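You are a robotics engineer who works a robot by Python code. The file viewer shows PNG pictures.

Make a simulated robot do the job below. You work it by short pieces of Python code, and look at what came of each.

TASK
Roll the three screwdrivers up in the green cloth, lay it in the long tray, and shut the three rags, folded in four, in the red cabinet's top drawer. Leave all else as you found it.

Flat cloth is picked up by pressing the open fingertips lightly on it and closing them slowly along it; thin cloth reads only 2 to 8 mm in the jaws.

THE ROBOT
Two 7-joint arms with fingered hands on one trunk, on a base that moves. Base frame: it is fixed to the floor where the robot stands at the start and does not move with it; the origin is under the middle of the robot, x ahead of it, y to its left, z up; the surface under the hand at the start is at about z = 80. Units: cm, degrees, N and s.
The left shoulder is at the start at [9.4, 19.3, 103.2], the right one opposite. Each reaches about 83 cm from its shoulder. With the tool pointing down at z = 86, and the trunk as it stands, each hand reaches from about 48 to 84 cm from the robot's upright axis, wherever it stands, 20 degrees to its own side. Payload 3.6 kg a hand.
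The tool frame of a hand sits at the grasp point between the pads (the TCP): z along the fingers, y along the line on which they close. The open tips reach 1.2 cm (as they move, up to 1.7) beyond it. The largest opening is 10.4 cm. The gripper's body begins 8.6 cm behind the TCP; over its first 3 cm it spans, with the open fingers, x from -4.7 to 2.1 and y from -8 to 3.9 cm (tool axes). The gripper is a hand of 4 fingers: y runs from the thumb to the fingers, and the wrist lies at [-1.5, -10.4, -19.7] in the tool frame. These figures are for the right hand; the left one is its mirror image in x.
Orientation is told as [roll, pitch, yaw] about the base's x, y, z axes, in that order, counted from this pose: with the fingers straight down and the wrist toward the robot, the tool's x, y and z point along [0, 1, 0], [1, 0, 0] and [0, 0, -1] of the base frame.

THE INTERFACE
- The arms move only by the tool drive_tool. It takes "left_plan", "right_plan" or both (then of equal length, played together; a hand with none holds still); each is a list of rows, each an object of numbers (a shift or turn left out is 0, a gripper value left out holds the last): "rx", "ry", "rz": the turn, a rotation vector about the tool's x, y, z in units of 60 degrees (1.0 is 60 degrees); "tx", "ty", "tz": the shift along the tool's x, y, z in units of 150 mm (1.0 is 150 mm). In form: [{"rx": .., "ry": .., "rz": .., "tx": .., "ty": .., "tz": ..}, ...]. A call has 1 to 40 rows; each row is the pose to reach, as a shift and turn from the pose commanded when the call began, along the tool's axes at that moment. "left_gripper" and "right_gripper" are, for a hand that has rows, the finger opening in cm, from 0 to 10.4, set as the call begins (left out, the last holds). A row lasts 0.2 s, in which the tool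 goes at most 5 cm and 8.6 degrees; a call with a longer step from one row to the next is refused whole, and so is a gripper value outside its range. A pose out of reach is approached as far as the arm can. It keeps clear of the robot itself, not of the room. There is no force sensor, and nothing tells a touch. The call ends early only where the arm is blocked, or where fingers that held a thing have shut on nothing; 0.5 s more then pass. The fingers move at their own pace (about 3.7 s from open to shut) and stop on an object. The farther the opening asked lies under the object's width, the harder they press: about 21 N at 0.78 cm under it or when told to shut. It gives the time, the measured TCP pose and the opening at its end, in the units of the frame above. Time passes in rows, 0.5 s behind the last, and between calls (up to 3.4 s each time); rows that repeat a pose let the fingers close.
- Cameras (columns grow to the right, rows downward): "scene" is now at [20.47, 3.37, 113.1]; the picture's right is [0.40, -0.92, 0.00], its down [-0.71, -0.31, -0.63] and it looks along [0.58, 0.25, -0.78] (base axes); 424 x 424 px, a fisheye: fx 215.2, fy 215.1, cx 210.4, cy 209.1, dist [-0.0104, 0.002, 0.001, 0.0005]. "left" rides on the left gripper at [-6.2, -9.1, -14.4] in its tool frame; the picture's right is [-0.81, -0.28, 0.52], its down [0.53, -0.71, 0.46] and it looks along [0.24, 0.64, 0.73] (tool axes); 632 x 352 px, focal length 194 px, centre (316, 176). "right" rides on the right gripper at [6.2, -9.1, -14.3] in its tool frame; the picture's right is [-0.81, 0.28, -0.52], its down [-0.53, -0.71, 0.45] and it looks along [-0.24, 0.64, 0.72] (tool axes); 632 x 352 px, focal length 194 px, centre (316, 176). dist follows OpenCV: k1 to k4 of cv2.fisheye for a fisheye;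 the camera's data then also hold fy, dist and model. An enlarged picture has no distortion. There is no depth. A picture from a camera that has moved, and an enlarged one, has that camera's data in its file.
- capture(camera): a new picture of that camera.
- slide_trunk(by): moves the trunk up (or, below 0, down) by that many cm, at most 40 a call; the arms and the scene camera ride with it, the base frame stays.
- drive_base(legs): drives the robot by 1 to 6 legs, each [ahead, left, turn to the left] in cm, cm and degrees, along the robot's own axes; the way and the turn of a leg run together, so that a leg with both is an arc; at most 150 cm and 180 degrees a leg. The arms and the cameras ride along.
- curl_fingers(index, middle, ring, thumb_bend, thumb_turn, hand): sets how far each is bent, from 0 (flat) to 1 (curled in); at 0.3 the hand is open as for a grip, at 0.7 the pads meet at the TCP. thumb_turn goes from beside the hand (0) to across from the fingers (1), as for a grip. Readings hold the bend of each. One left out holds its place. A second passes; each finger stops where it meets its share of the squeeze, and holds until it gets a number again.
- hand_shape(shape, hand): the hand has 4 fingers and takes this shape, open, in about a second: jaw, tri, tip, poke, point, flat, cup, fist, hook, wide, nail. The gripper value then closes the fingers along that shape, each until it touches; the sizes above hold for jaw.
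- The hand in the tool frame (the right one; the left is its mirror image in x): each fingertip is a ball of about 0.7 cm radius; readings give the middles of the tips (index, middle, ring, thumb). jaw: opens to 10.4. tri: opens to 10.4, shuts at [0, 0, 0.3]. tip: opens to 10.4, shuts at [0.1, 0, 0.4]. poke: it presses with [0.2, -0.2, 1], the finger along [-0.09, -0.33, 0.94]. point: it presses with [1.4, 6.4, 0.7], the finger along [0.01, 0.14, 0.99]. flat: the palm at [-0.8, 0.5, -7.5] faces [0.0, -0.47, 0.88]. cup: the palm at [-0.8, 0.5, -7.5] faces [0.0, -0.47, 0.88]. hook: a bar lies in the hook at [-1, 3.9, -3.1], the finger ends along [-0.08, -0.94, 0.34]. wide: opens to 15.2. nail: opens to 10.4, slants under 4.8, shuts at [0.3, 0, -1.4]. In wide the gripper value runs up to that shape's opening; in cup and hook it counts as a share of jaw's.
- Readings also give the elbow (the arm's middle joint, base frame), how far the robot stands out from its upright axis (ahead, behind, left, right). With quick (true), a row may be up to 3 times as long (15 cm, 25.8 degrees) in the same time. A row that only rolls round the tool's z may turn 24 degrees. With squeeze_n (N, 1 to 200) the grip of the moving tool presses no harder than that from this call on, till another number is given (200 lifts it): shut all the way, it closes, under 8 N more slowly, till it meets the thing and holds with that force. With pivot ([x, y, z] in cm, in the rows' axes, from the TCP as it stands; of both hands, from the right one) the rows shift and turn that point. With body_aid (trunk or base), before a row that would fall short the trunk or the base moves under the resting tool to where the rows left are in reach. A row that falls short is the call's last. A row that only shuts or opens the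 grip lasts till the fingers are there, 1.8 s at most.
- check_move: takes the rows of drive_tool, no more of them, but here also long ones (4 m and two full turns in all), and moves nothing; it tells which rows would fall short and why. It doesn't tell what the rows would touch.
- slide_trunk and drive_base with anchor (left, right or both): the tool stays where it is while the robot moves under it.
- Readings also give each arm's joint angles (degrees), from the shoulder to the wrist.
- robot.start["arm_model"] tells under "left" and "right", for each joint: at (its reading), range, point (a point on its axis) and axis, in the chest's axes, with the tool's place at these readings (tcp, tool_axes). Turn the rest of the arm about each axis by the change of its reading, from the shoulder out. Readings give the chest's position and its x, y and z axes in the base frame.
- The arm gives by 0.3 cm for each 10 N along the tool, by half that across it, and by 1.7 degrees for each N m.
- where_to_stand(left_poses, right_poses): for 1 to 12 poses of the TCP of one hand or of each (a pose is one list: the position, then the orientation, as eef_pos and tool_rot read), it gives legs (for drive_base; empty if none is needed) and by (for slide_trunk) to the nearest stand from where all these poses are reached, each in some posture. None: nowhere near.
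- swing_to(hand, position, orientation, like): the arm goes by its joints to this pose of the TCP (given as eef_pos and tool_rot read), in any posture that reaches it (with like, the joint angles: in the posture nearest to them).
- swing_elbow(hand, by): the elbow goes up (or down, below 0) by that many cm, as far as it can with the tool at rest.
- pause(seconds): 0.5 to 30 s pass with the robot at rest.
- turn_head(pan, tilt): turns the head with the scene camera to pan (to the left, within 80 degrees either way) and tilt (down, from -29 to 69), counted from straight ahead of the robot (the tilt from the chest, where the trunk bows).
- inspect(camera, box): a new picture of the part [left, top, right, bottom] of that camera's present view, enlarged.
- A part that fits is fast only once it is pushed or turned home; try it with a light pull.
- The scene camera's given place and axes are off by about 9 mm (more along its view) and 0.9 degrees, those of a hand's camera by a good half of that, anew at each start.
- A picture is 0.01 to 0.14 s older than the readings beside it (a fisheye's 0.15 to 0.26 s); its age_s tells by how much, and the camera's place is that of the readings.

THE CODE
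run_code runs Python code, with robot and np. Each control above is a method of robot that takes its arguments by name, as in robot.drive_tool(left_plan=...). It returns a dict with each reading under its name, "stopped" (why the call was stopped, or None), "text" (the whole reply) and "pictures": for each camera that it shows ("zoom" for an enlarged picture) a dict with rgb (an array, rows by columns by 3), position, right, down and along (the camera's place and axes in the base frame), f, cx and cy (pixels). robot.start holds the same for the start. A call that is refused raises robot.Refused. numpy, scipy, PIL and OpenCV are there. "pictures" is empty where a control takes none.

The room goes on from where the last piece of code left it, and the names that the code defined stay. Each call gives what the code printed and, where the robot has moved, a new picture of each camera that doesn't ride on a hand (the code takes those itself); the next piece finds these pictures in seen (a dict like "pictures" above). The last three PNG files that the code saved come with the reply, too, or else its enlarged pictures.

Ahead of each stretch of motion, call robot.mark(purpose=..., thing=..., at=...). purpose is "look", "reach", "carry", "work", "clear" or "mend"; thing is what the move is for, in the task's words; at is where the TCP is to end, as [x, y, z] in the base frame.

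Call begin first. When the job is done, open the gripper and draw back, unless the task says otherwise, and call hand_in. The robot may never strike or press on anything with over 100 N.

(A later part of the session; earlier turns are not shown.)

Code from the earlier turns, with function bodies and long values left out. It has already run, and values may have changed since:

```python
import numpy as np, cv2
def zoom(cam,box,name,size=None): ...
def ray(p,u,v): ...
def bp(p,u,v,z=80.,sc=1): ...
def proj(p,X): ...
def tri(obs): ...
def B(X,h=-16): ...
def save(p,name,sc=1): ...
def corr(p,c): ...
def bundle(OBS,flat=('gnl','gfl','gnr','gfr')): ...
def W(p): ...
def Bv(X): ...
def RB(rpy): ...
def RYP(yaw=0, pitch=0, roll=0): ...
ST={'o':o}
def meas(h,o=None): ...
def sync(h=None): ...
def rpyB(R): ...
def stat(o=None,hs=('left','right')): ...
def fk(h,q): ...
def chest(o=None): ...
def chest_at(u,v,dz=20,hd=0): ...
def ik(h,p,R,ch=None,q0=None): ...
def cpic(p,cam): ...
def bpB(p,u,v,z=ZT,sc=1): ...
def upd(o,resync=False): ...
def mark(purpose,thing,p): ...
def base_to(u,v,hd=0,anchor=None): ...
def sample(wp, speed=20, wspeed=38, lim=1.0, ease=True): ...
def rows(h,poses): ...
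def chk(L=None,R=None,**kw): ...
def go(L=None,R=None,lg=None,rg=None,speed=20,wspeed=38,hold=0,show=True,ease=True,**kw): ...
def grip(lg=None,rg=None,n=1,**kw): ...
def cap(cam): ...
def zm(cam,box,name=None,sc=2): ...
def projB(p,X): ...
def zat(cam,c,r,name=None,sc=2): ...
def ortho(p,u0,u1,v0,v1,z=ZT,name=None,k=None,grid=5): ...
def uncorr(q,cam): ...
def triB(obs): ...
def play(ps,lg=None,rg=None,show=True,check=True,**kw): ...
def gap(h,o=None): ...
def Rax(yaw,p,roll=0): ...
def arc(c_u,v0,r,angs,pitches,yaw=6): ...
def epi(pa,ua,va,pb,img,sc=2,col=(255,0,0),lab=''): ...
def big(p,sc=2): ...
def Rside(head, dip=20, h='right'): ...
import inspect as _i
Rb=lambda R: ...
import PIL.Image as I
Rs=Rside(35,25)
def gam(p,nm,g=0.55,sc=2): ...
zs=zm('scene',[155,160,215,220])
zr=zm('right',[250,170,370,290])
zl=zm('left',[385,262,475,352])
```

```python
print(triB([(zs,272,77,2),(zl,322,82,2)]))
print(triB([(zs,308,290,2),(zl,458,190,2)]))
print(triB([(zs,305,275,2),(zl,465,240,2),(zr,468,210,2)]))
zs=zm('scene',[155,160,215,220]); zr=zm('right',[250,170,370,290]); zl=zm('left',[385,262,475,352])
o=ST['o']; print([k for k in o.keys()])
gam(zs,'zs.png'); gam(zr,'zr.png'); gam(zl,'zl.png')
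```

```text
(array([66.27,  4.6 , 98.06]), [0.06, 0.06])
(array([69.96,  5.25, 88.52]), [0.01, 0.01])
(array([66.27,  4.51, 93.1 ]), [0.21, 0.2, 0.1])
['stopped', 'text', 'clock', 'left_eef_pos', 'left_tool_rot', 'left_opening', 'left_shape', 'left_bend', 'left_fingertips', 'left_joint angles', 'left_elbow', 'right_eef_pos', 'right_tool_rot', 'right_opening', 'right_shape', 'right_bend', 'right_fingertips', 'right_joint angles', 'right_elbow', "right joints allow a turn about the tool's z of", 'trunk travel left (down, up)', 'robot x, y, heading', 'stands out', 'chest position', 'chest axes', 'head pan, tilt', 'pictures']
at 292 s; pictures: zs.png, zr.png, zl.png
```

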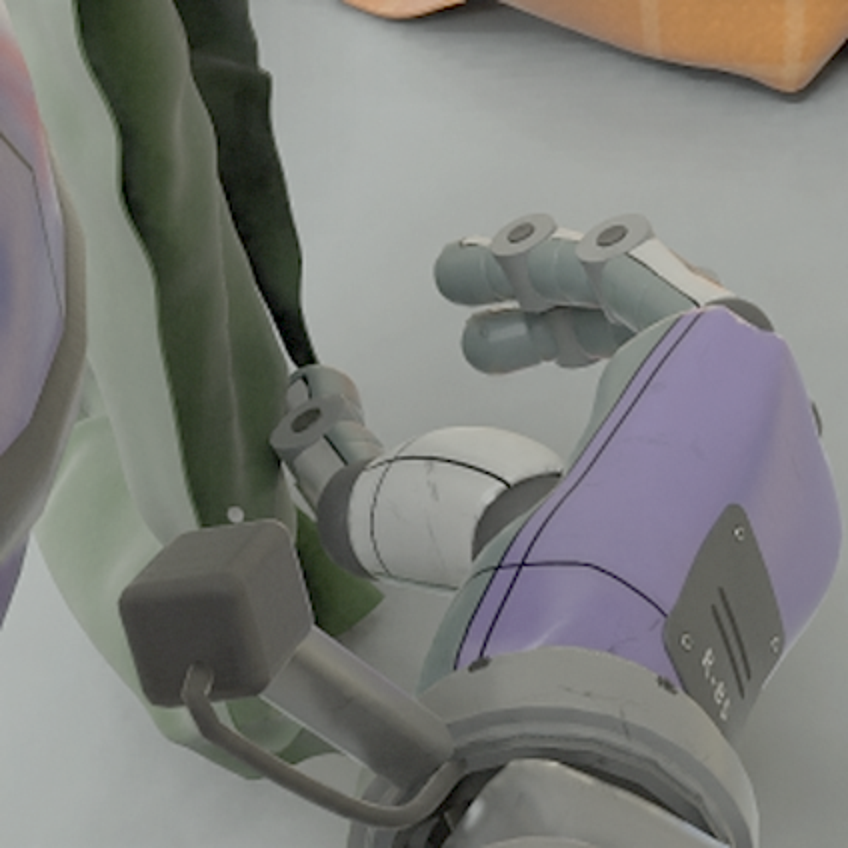

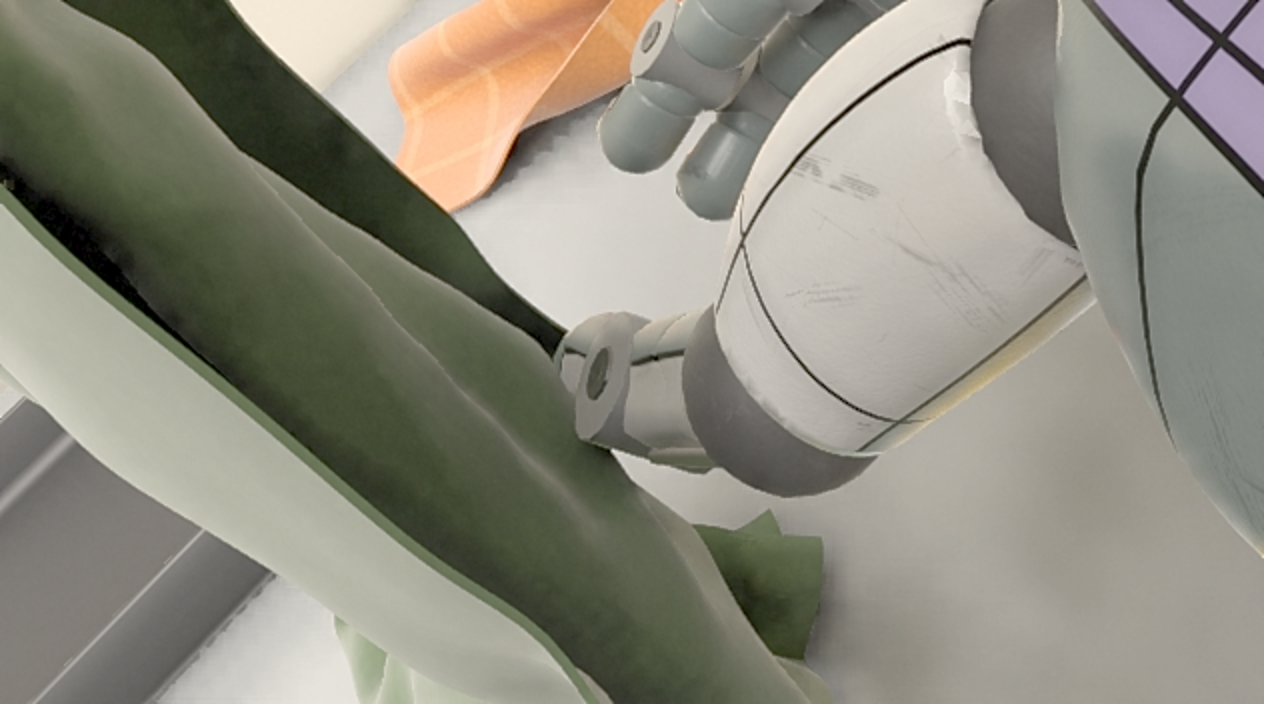

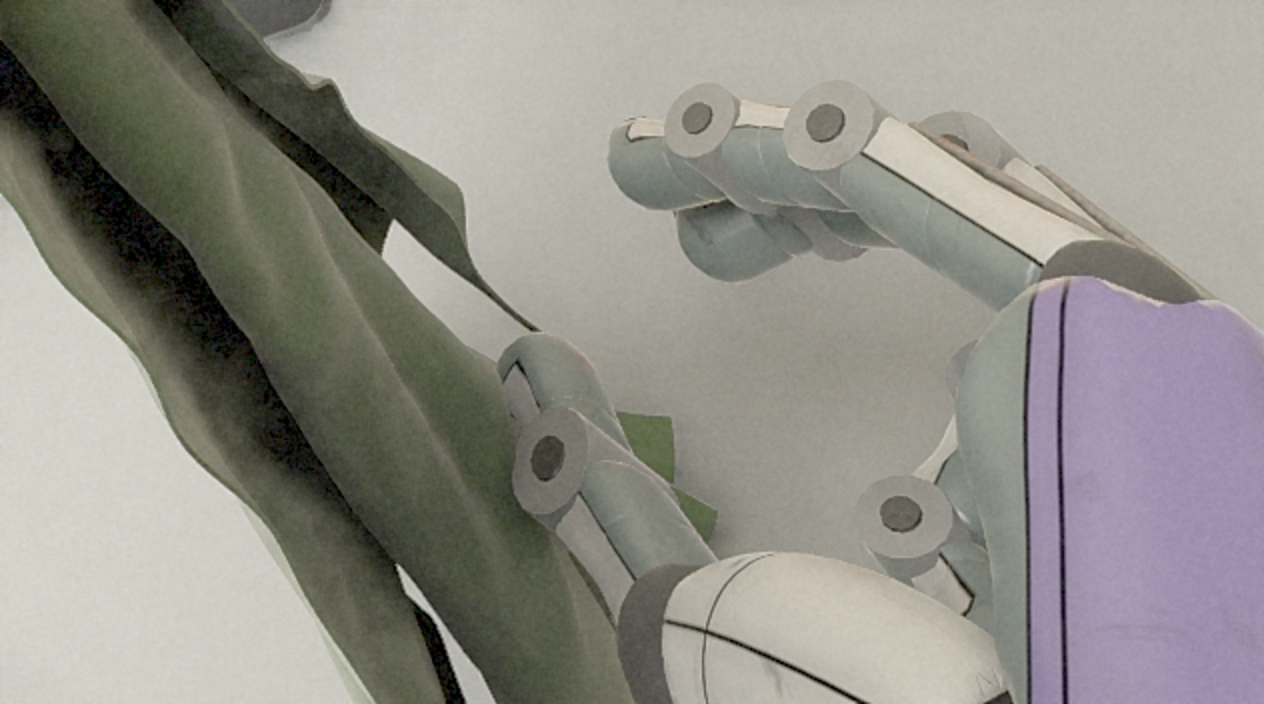

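```python
go(R=[((66.3,4.1,90.3),Rs)],speed=5,show=False)
zs=zm('scene',[150,155,210,215]); zr=zm('right',[250,170,370,290]); zl=zm('left',[375,252,465,342])
gam(zs,'zs.png'); gam(zr,'zr.png'); gam(zl,'zl.png')
```

```text
at 297 s; pictures: scene, zs.png, zr.png, zl.png
```

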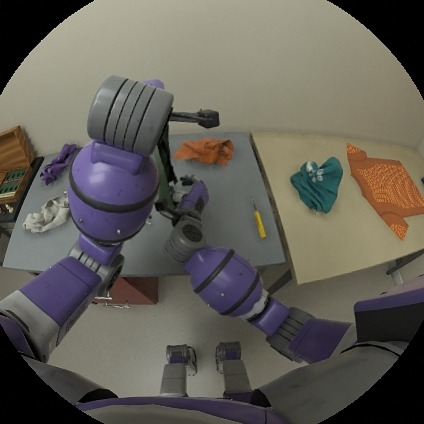

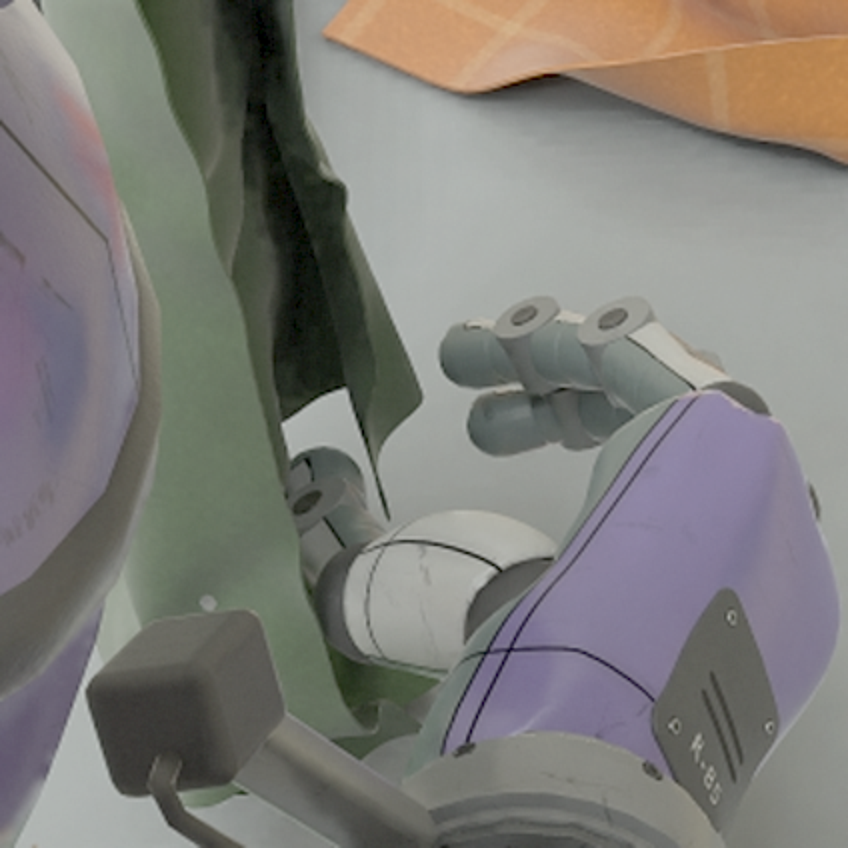

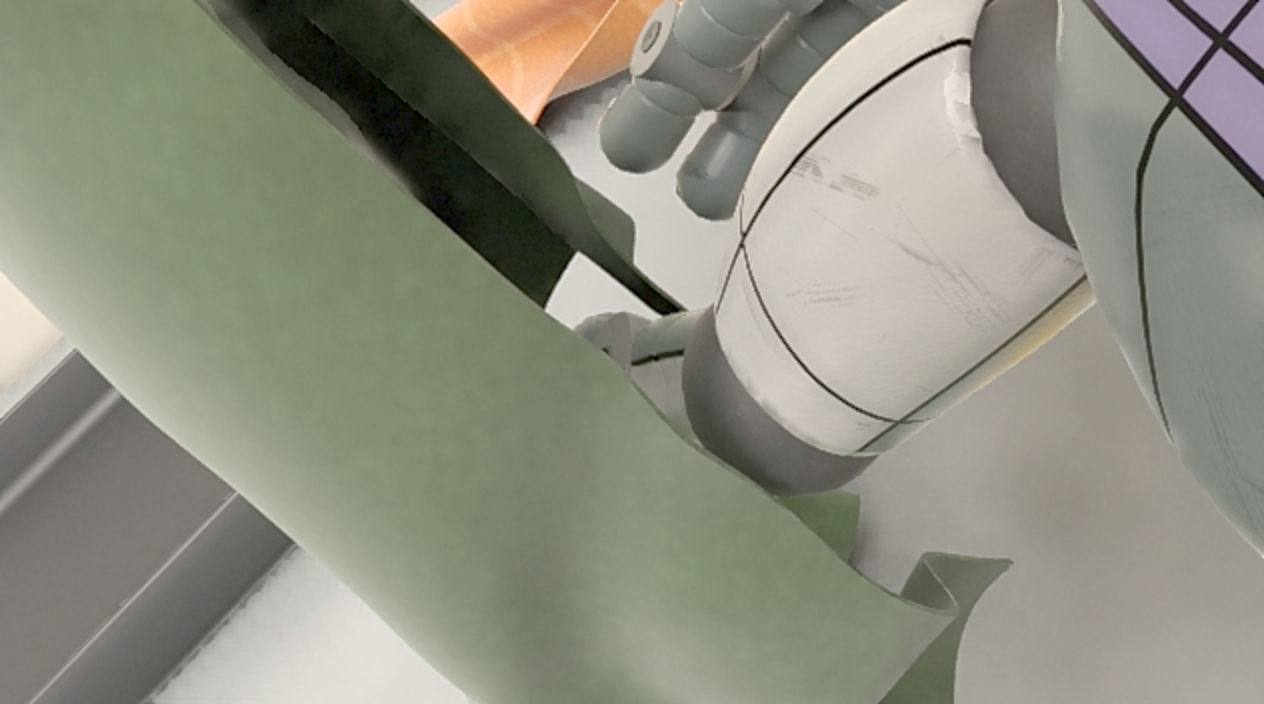

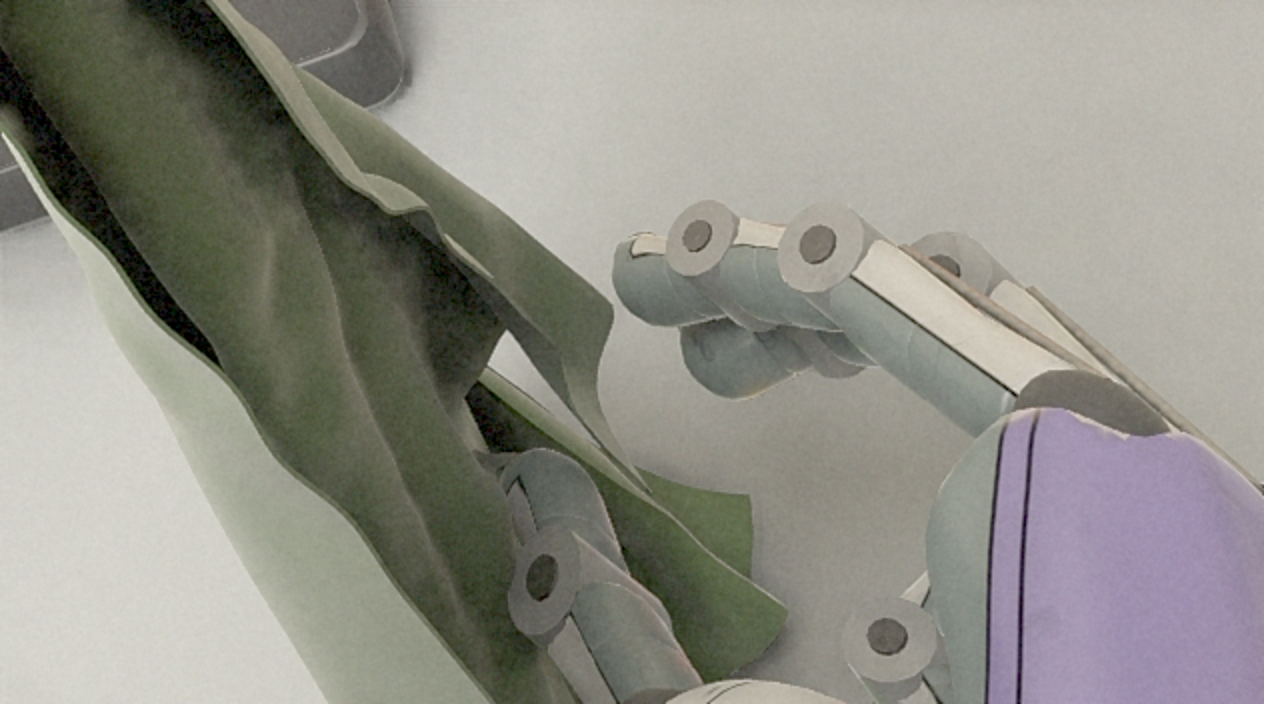

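```python
print(triB([(zs,388,518,2),(zl,652,495,2)]), triB([(zs,422,400,2),(zl,613,315,2),(zr,634,225,2)]))
zs=zm('scene',[150,155,210,215]); zr=zm('right',[250,170,370,290]); zl=zm('left',[375,252,465,342])
gam(zs,'zs.png'); gam(zl,'zl.png')
print([np.round(Bv(np.array(t)),1) for t in ST['o']['right_fingertips']])
```

```text
(array([66.13,  4.9 , 87.78]), [0.25, 0.25]) (array([68.44,  4.14, 89.02]), [0.18, 0.13, 0.06])
[array([0.2, 2.1, 0.5]), array([-1.3,  1.7,  0.4]), array([-2.3, -1.4, -5.5]), array([ 0.6, -2. ,  0.3])]
at 301 s; pictures: zs.png, zl.png
```

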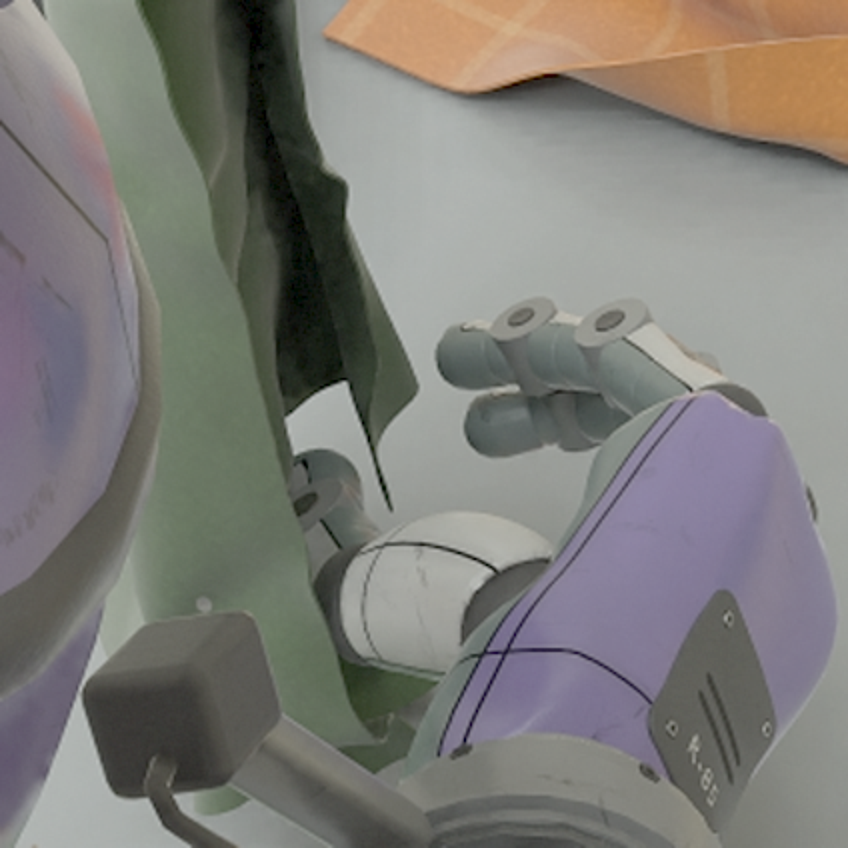

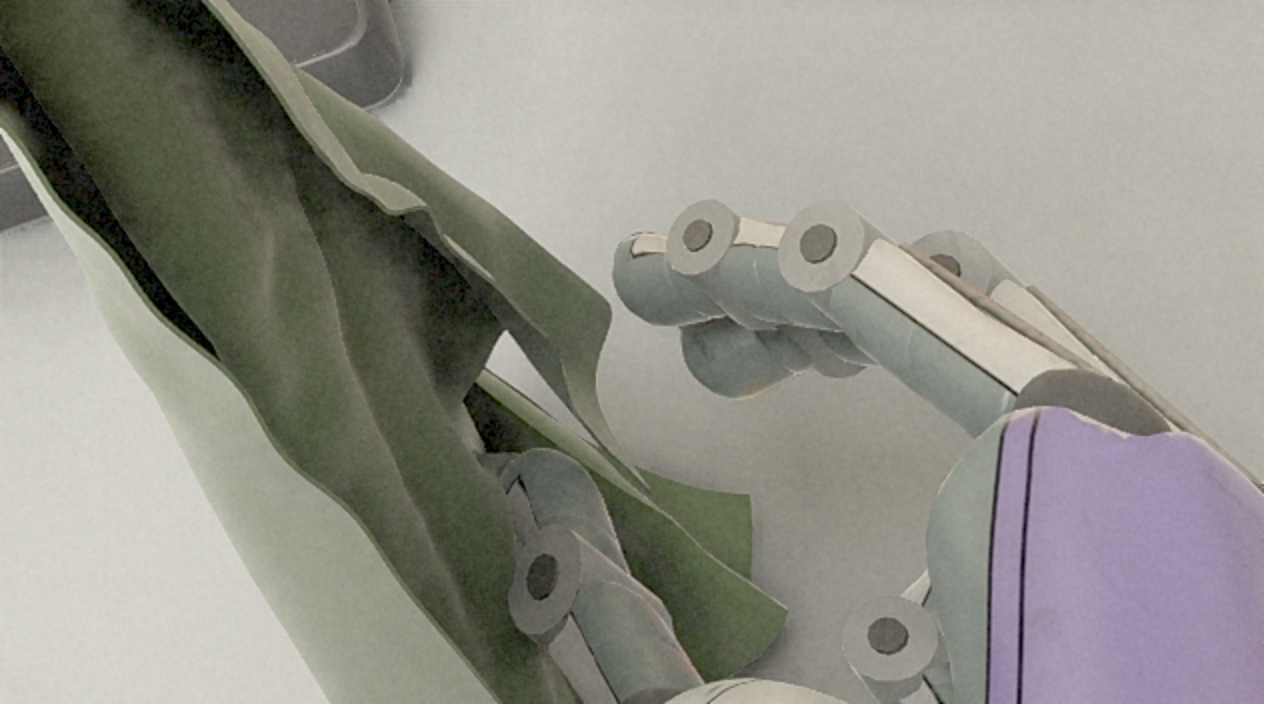

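```python
go(R=[((67.2,4.5,90.2),Rs)],speed=5,show=False)
grip(rg=0,squeeze_n=20)
print(gap('right'))
zs=zm('scene',[150,155,210,215]); zr=zm('right',[250,170,370,290]); zl=zm('left',[375,252,465,342])
gam(zs,'zs.png'); gam(zr,'zr.png'); gam(zl,'zl.png')
```

```text
right uvz [67.14  4.54 90.16] rpy [ 65.   0. -55.] open 0.0 q [31.3, 2.4, -44.1, 99.6, -48.3, -60.4, 133.6] elb [ 26. -18.  93.] err [-0.06  0.04 -0.04]
base [13.32  0.86] -0.1 t 308.2 stopped None
[0.7  0.55]
at 309 s; pictures: scene, zs.png, zr.png, zl.png
```

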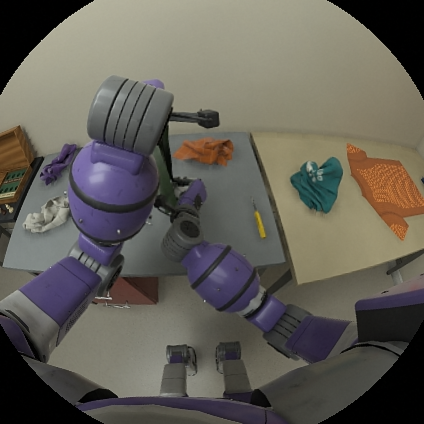

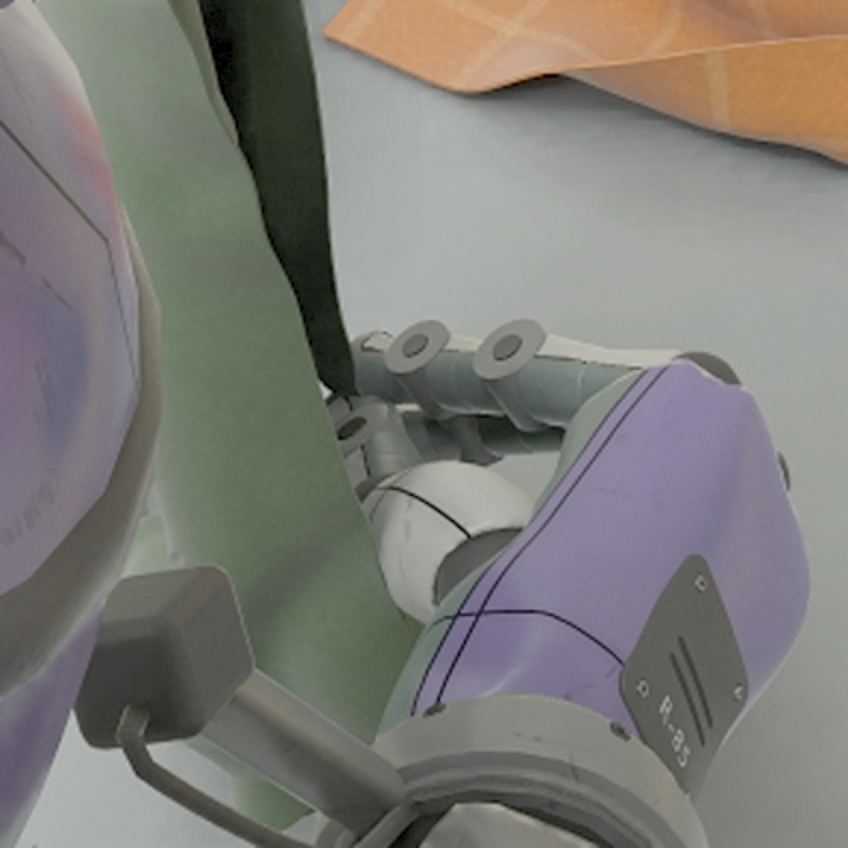

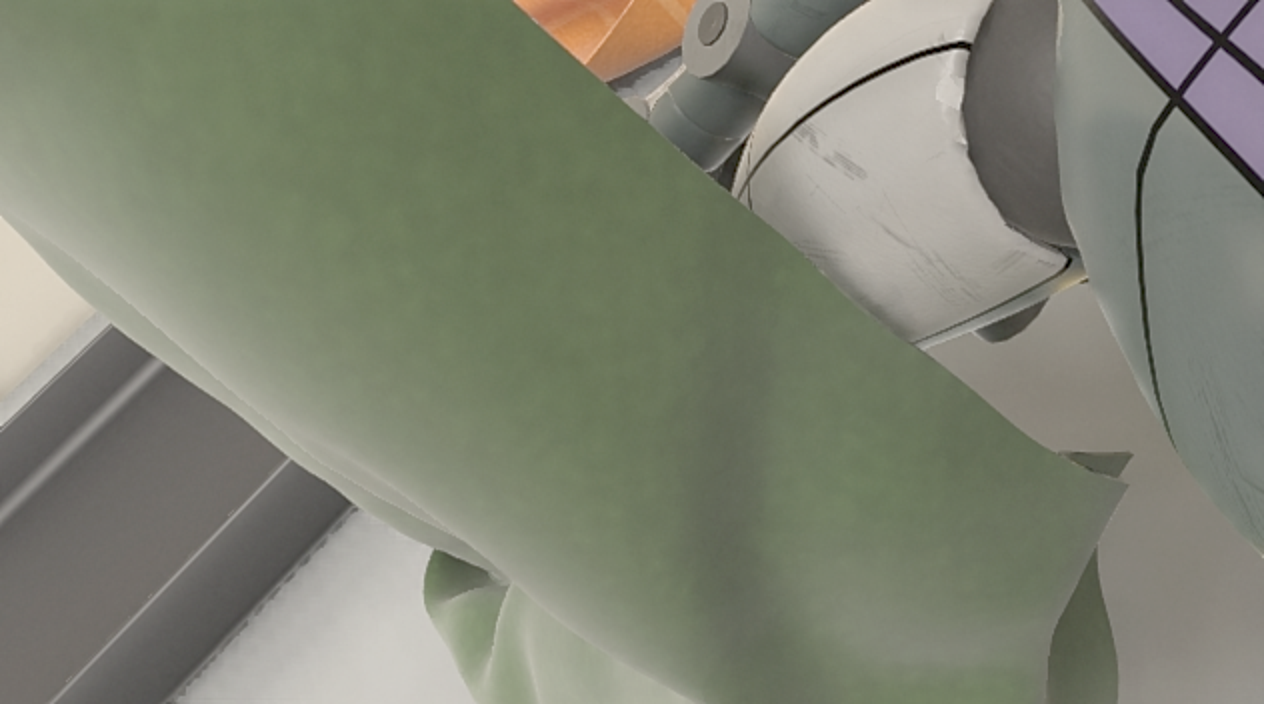

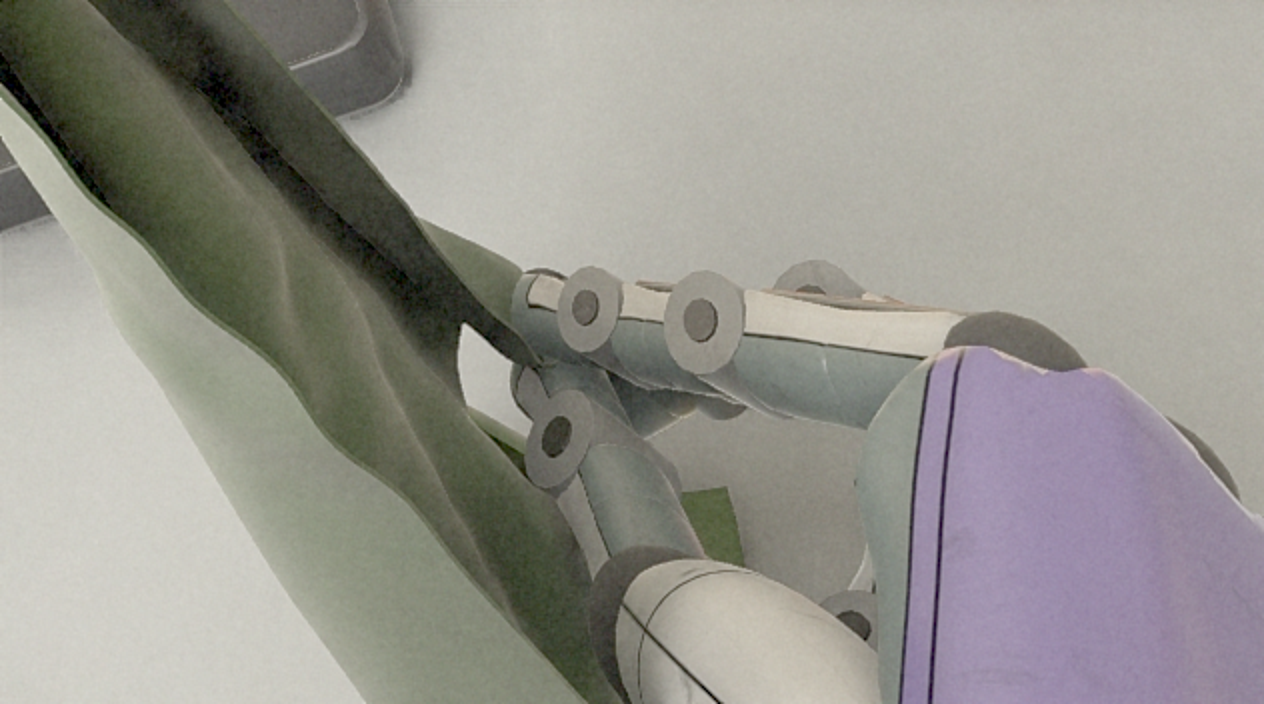

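```python
Lw=[((66,6.8,112.3),RYP(-8,-27)),((68,7.6,112),RYP(-25,-25)),((70,8.6,111.5),RYP(-40,-22))]
from scipy.spatial.transform import Rotation as Rot, Slerp
def mixR(A,B,t): return Slerp([0,1],Rot.from_matrix([A,B]))(t).as_matrix()
Rend=RYP(25,-22)
Rw=[((68,-5,95),mixR(Rs,Rend,0.35)),((69,-11,104),mixR(Rs,Rend,0.7)),((70,-12.6,111.5),Rend)]
print(chk(L=Lw,R=Rw))
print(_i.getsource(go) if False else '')
```

```text
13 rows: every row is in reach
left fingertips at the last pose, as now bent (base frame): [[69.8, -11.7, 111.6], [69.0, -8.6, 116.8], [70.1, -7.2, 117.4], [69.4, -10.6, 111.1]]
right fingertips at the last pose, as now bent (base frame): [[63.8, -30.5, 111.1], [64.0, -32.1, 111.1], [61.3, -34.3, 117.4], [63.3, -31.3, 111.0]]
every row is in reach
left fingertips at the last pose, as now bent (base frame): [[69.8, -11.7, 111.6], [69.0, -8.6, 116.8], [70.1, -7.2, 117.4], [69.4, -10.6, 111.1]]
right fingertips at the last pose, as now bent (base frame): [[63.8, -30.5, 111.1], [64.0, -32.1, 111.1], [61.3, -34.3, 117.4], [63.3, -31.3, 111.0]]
at 313 s; pictures: scene
```

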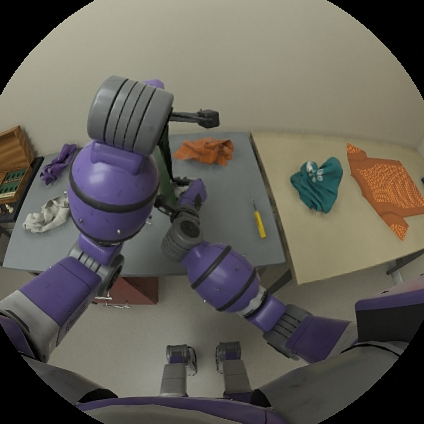

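```python
mark('work','green cloth',(70,-12.6,111.5))
go(L=Lw,R=Rw,speed=12)
print(gap('left'),gap('right'))
ps=cap('scene'); pr=cap('right'); pl=cap('left')
gam(zm('scene',[130,70,290,230]),'zs.png',0.7); gam(pr,'r.png',0.7); gam(pl,'l.png',0.7)
```

```text
left uvz [ 70.04   8.57 111.51] rpy [ -0.  -22.3 -39.9] open 0.7 q [66.3, 19.5, -15.0, 109.4, 48.2, -84.2, -3.1] elb [ 41.  30. 104.] err [ 0.04 -0.03  0.01]
right uvz [ 69.93 -12.62 111.48] rpy [ -0.  -22.2  24.9] open 0.0 q [88.7, 54.7, -56.1, 116.3, 51.9, -58.3, 36.1] elb [ 38. -42. 117.] err [-0.07 -0.02 -0.02]
base [13.31  0.85] -0.1 t 316.2 stopped None
[1.17 0.3 ] [ 0.36 -0.97]
at 317 s; pictures: scene, zs.png, r.png, l.png
```

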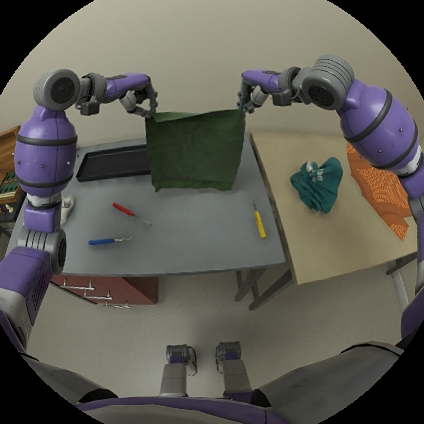

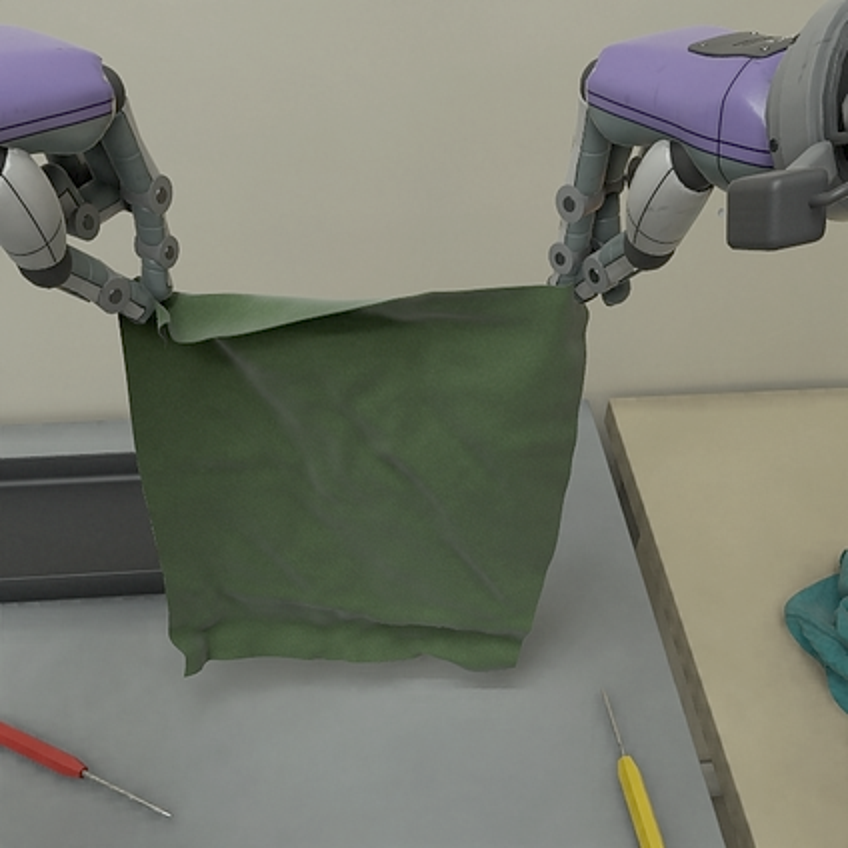

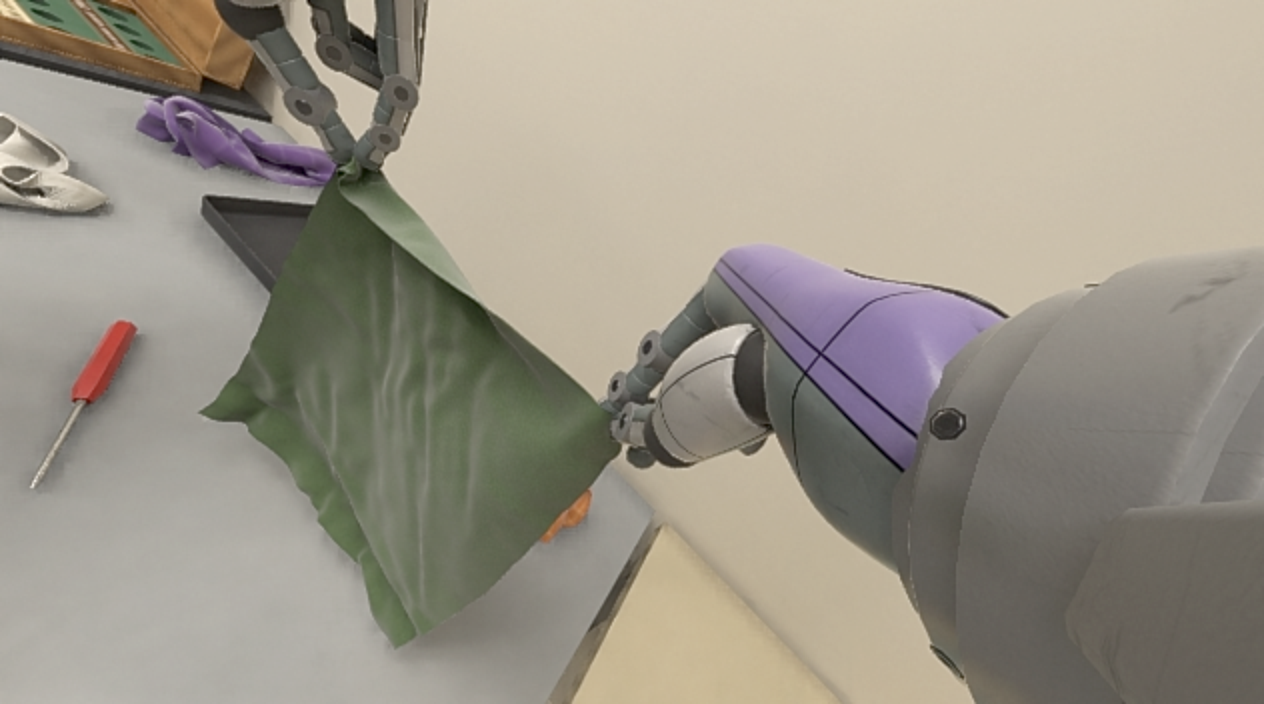

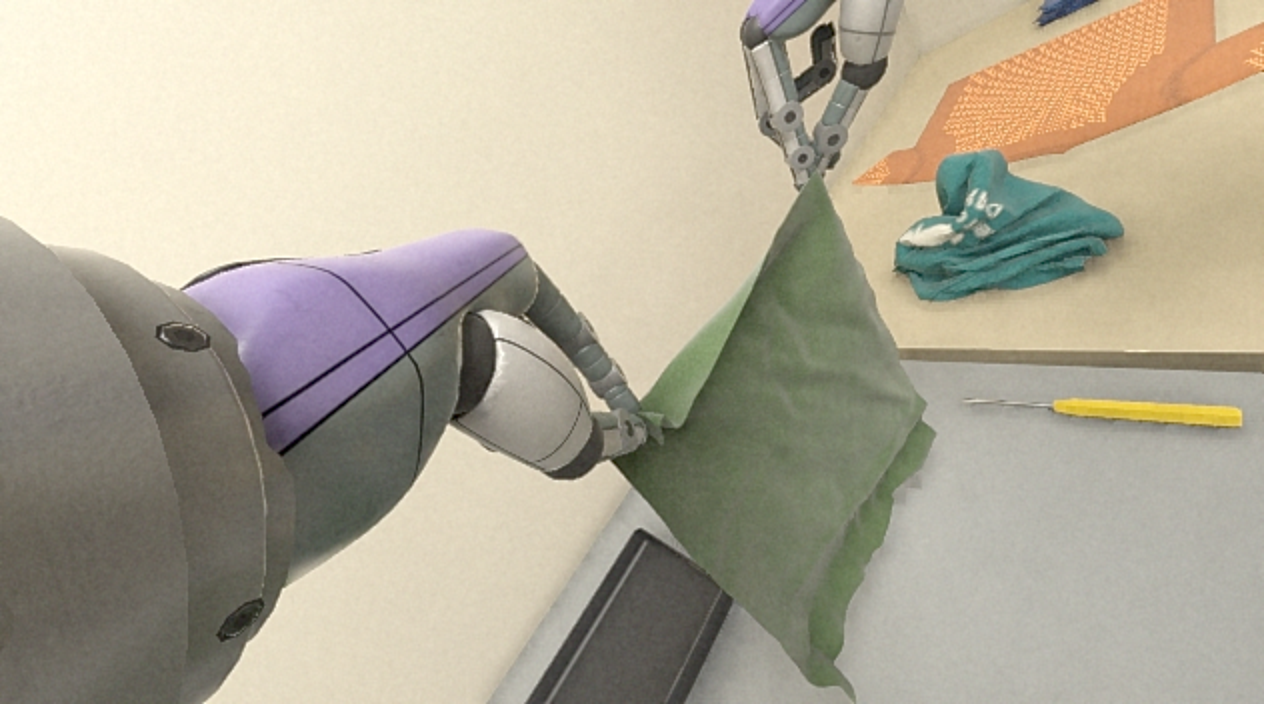

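```python
def both(path,vl,vr,yl,yr):
    L=[((u,vl,z),RYP(yl,p))+tuple(s) for (u,z,p,*s) in path]
    R=[((u,vr,z),RYP(yr,p))+tuple(s) for (u,z,p,*s) in path]
    return L,R
path=[(77,111.3,-25),(76.5,108,-24),(73,104,-20),(62,94,-12),(51,85.5,-5),(48,84.2,-3)]
L,R=both(path,8.6,-12.6,-40,25)
print(chk(L=L,R=R)[:200] if isinstance(chk(L=L,R=R),str) else '')
mark('work','green cloth',(48,8.6,84.2))
go(L=L,R=R,speed=12)
print(gap('left'),gap('right'))
ps=cap('scene'); pr=cap('right'); pl=cap('left')
gam(zm('scene',[120,150,290,320]),'zs.png',0.7); gam(pr,'r.png',0.7); gam(pl,'l.png',0.7)
```

```text
13 rows: every row is in reach
left fingertips at the last pose, as now bent (base frame): [[48.7, -5.7, 84.0], [48.8, -4.0, 90.0], [50.1, -2.9, 90.8], [48.2, -4.6, 84.1]]
right fingertips at the last pose, as now bent (base frame): [[42.8, -24.3, 83.8], [41.7, -26.5, 84.3], [42.3, -27.9, 90.8], [42.6, -25.3, 84.1]]
13 rows: every row is in reach
left fingertips at the last pose, as now bent (base frame): [[48.7, -5.7, 84.0], [48.8, -4.0, 90.0], [50.1, -2.9, 90.8], [48.2, -4.6, 84.1]]
right fingertips at the last pose, as now bent (base frame): [[42.8, -24.3, 83.8], [41.7, -26.5, 84.3], [42.3, -27.9, 90.8], [42.6, -25.3, 84.1]]
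every row is in reach
left fingertips at the last pose, as now bent (base frame): [[48.7, -5.7, 84.0], [48.8, -4.0, 90.0], [50.1, -2.9, 90.8], [48.2, -4.6, 84.1]]
right fingertips at the last pose, as
left uvz [47.93  8.5  84.27] rpy [  0.   -3.  -40.1] open 0.52 q [15.5, 28.0, -24.6, 132.6, 24.6, -72.2, -0.7] elb [18. 34. 95.] err [-0.07 -0.1   0.07]
right uvz [ 47.88 -12.59  84.19] rpy [-0.1 -3.2 24.9] open 0.0 q [48.7, 62.9, -70.3, 136.1, 10.7, -57.8, 58.0] elb [ 27. -45. 109.] err [-0.12  0.01 -0.01]
base [13.32  0.86] -0.1 t 324.2 stopped None
[1.22 0.28] [ 0.19 -1.14]
at 325 s; pictures: scene, zs.png, r.png, l.png
```

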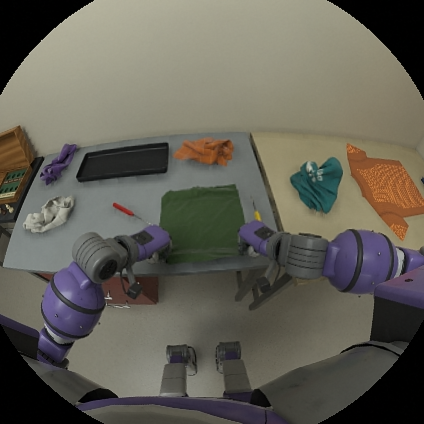

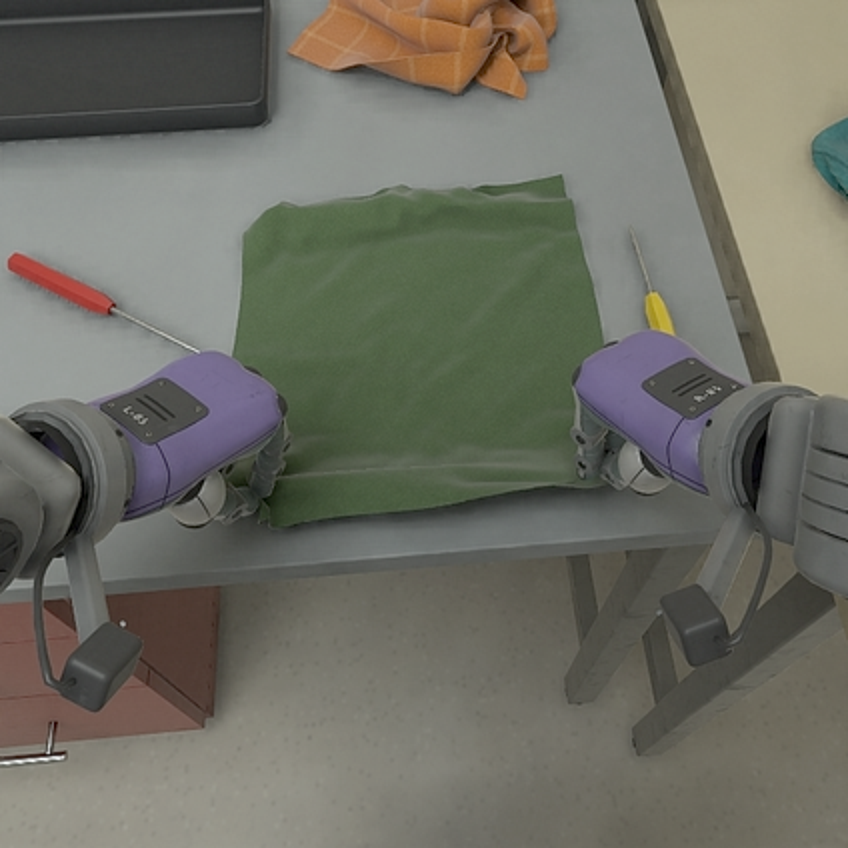

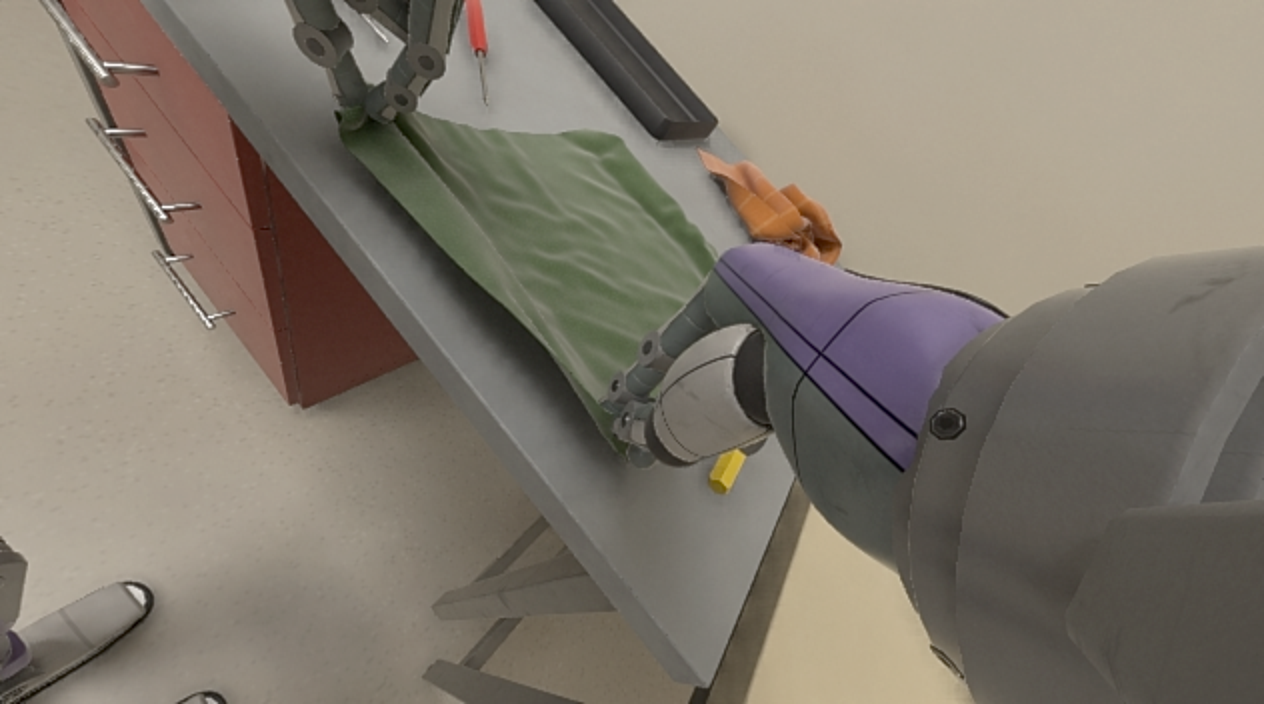

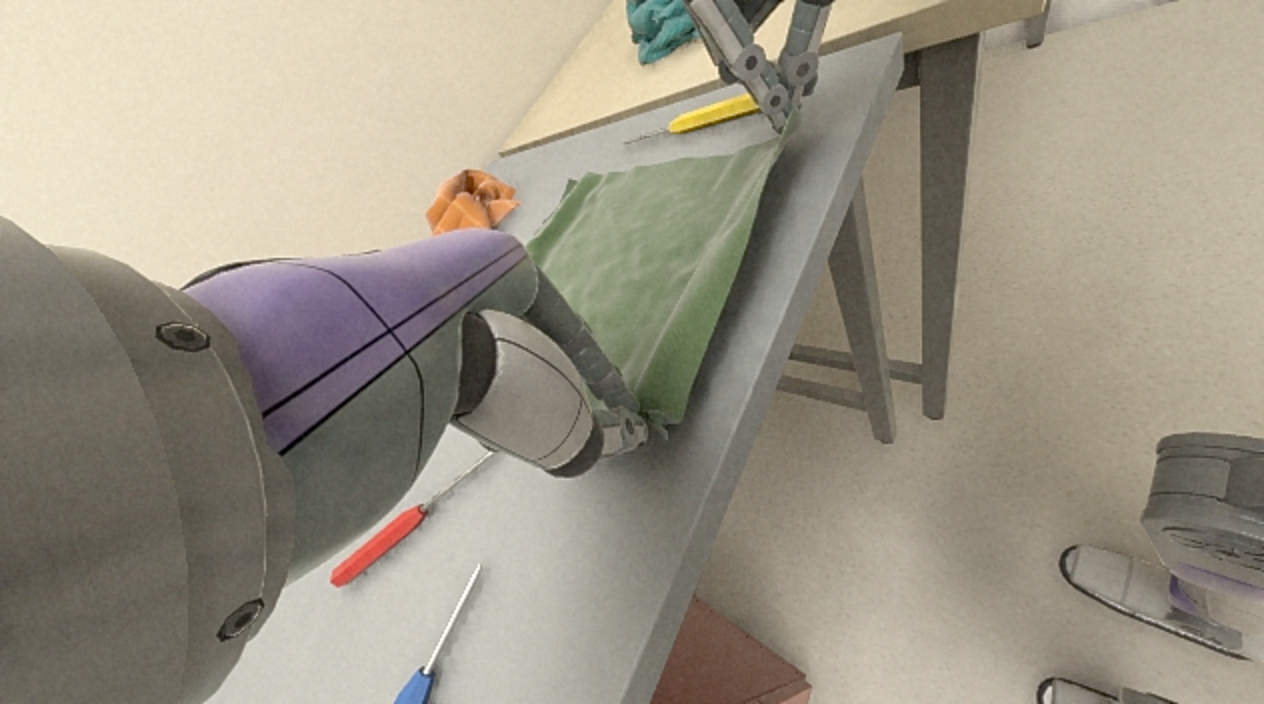

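```python
mark('clear','green cloth',(48.6,8.8,81.3))
go(L=[((48.6,8.8,81.3),RYP(-40,0))],R=[((48.6,-12.8,81.6),RYP(25,0))],speed=6,show=False)
grip(lg=2.8,rg=2.8)
go(L=[((48.0,9.5,87),RYP(-38,0)),((51,19,92),RYP(-15,0))],R=[((47.6,-13.6,87),RYP(28,0)),((51,-21,92),RYP(60,0))],speed=18)
ps=cap('scene')
zs=zm('scene',[70,150,290,290])
ortho(zs,42,86,-25,37,80.2,'o.png')
```

```text
left uvz [48.6   8.8  81.36] rpy [ -0.1  -0.2 -40. ] open 3.16 q [16.8, 27.2, -26.1, 126.7, 24.3, -70.7, -2.1] elb [19. 33. 95.] err [-0.   -0.    0.06]
right uvz [ 48.52 -12.81  81.58] rpy [ 0.  -0.1 25. ] open 2.81 q [49.2, 60.2, -71.1, 130.5, 13.7, -56.4, 55.3] elb [ 28. -44. 108.] err [-0.08 -0.01 -0.02]
base [13.32  0.86] -0.1 t 327.1 stopped None
left uvz [50.96 18.98 92.07] rpy [ -0.3   0.  -15. ] open 3.16 q [19.8, 29.3, -6.0, 140.8, 27.0, -92.8, 14.9] elb [20. 35. 96.] err [-0.04 -0.02  0.07]
right uvz [ 50.91 -20.95  92.06] rpy [ 0.  -0.1 59.9] open 2.81 q [69.3, 80.1, -67.4, 124.8, 86.0, -42.6, -21.4] elb [ 25. -49. 119.] err [-0.09  0.05  0.06]
base [13.31  0.86] -0.1 t 329.1 stopped None
at 329 s; pictures: scene, o.png
```

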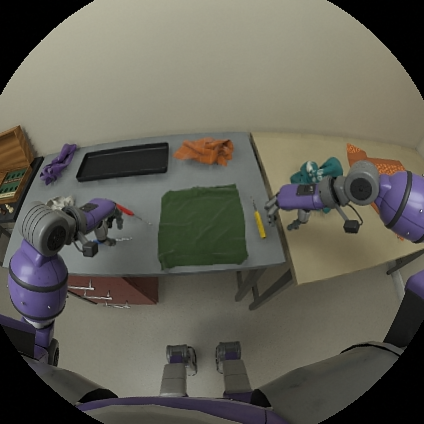

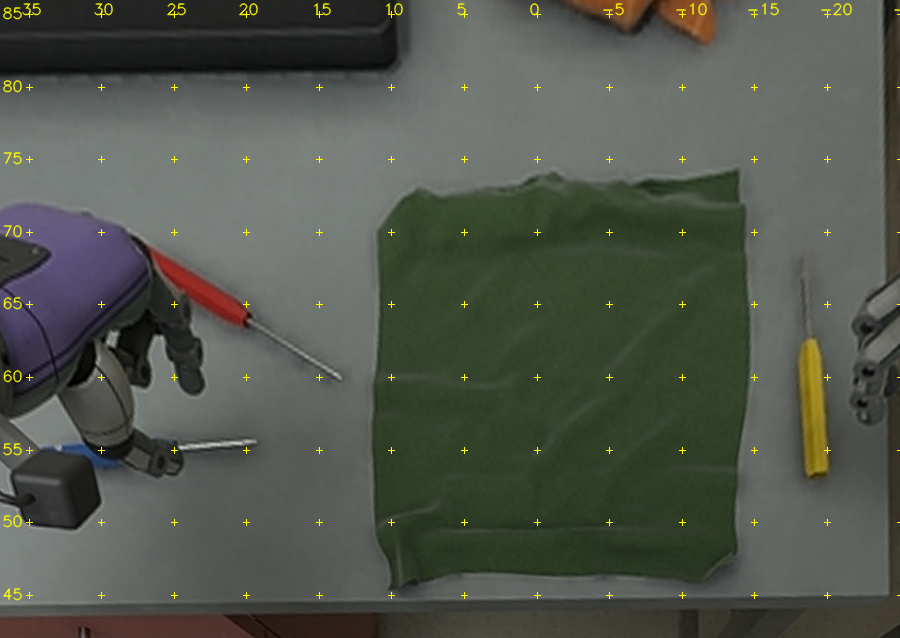

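```python
mark('reach','screwdrivers',(54.7,28,86))
upd(robot.hand_shape(shape='nail',hand='left')); upd(robot.hand_shape(shape='nail',hand='right'))
print(chk(L=[((54.7,28,86),RYP(3))],R=[((58.6,-19,86),RYP(92))]))
go(L=[((54.7,28,86),RYP(3))],R=[((58.6,-19,86),RYP(92))],lg=2.8,rg=2.8,speed=15)
ps=cap('scene'); pr=cap('right'); pl=cap('left')
ortho(pl,48,72,10,38,80.85,'ol.png',grid=2); ortho(pr,48,72,-25,-10,80.85,'or.png',grid=2)
```

```text
6 rows: every row is in reach
left fingertips at the last pose, as now bent (base frame): [[65.8, 10.6, 85.7], [60.1, 12.8, 90.7], [60.2, 14.4, 91.5], [54.5, 13.2, 85.8]]
right fingertips at the last pose, as now bent (base frame): [[52.4, -28.7, 85.8], [51.8, -35.1, 90.5], [53.3, -35.7, 91.5], [49.6, -40.1, 85.8]]
every row is in reach
left fingertips at the last pose, as now bent (base frame): [[65.8, 10.6, 85.7], [60.1, 12.8, 90.7], [60.2, 14.4, 91.5], [54.5, 13.2, 85.8]]
right fingertips at the last pose, as now bent (base frame): [[52.4, -28.7, 85.8], [51.8, -35.1, 90.5], [53.3, -35.7, 91.5], [49.6, -40.1, 85.8]]
left uvz [54.66 27.98 86.  ] rpy [-0.3  0.2  3. ] open 3.13 q [14.3, 28.4, 2.5, 126.3, 20.7, -80.0, 17.5] elb [18. 35. 96.] err [-0.04 -0.02  0.  ]
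right uvz [ 58.51 -18.92  85.96] rpy [ 0.2 -0.1 92.2] open 2.84 q [74.9, 54.7, -69.3, 89.5, 104.9, -63.6, -70.8] elb [ 35. -42. 112.] err [-0.09  0.08 -0.04]
base [13.32  0.85] -0.1 t 332.8 stopped None
at 333 s; pictures: scene, ol.png, or.png
```

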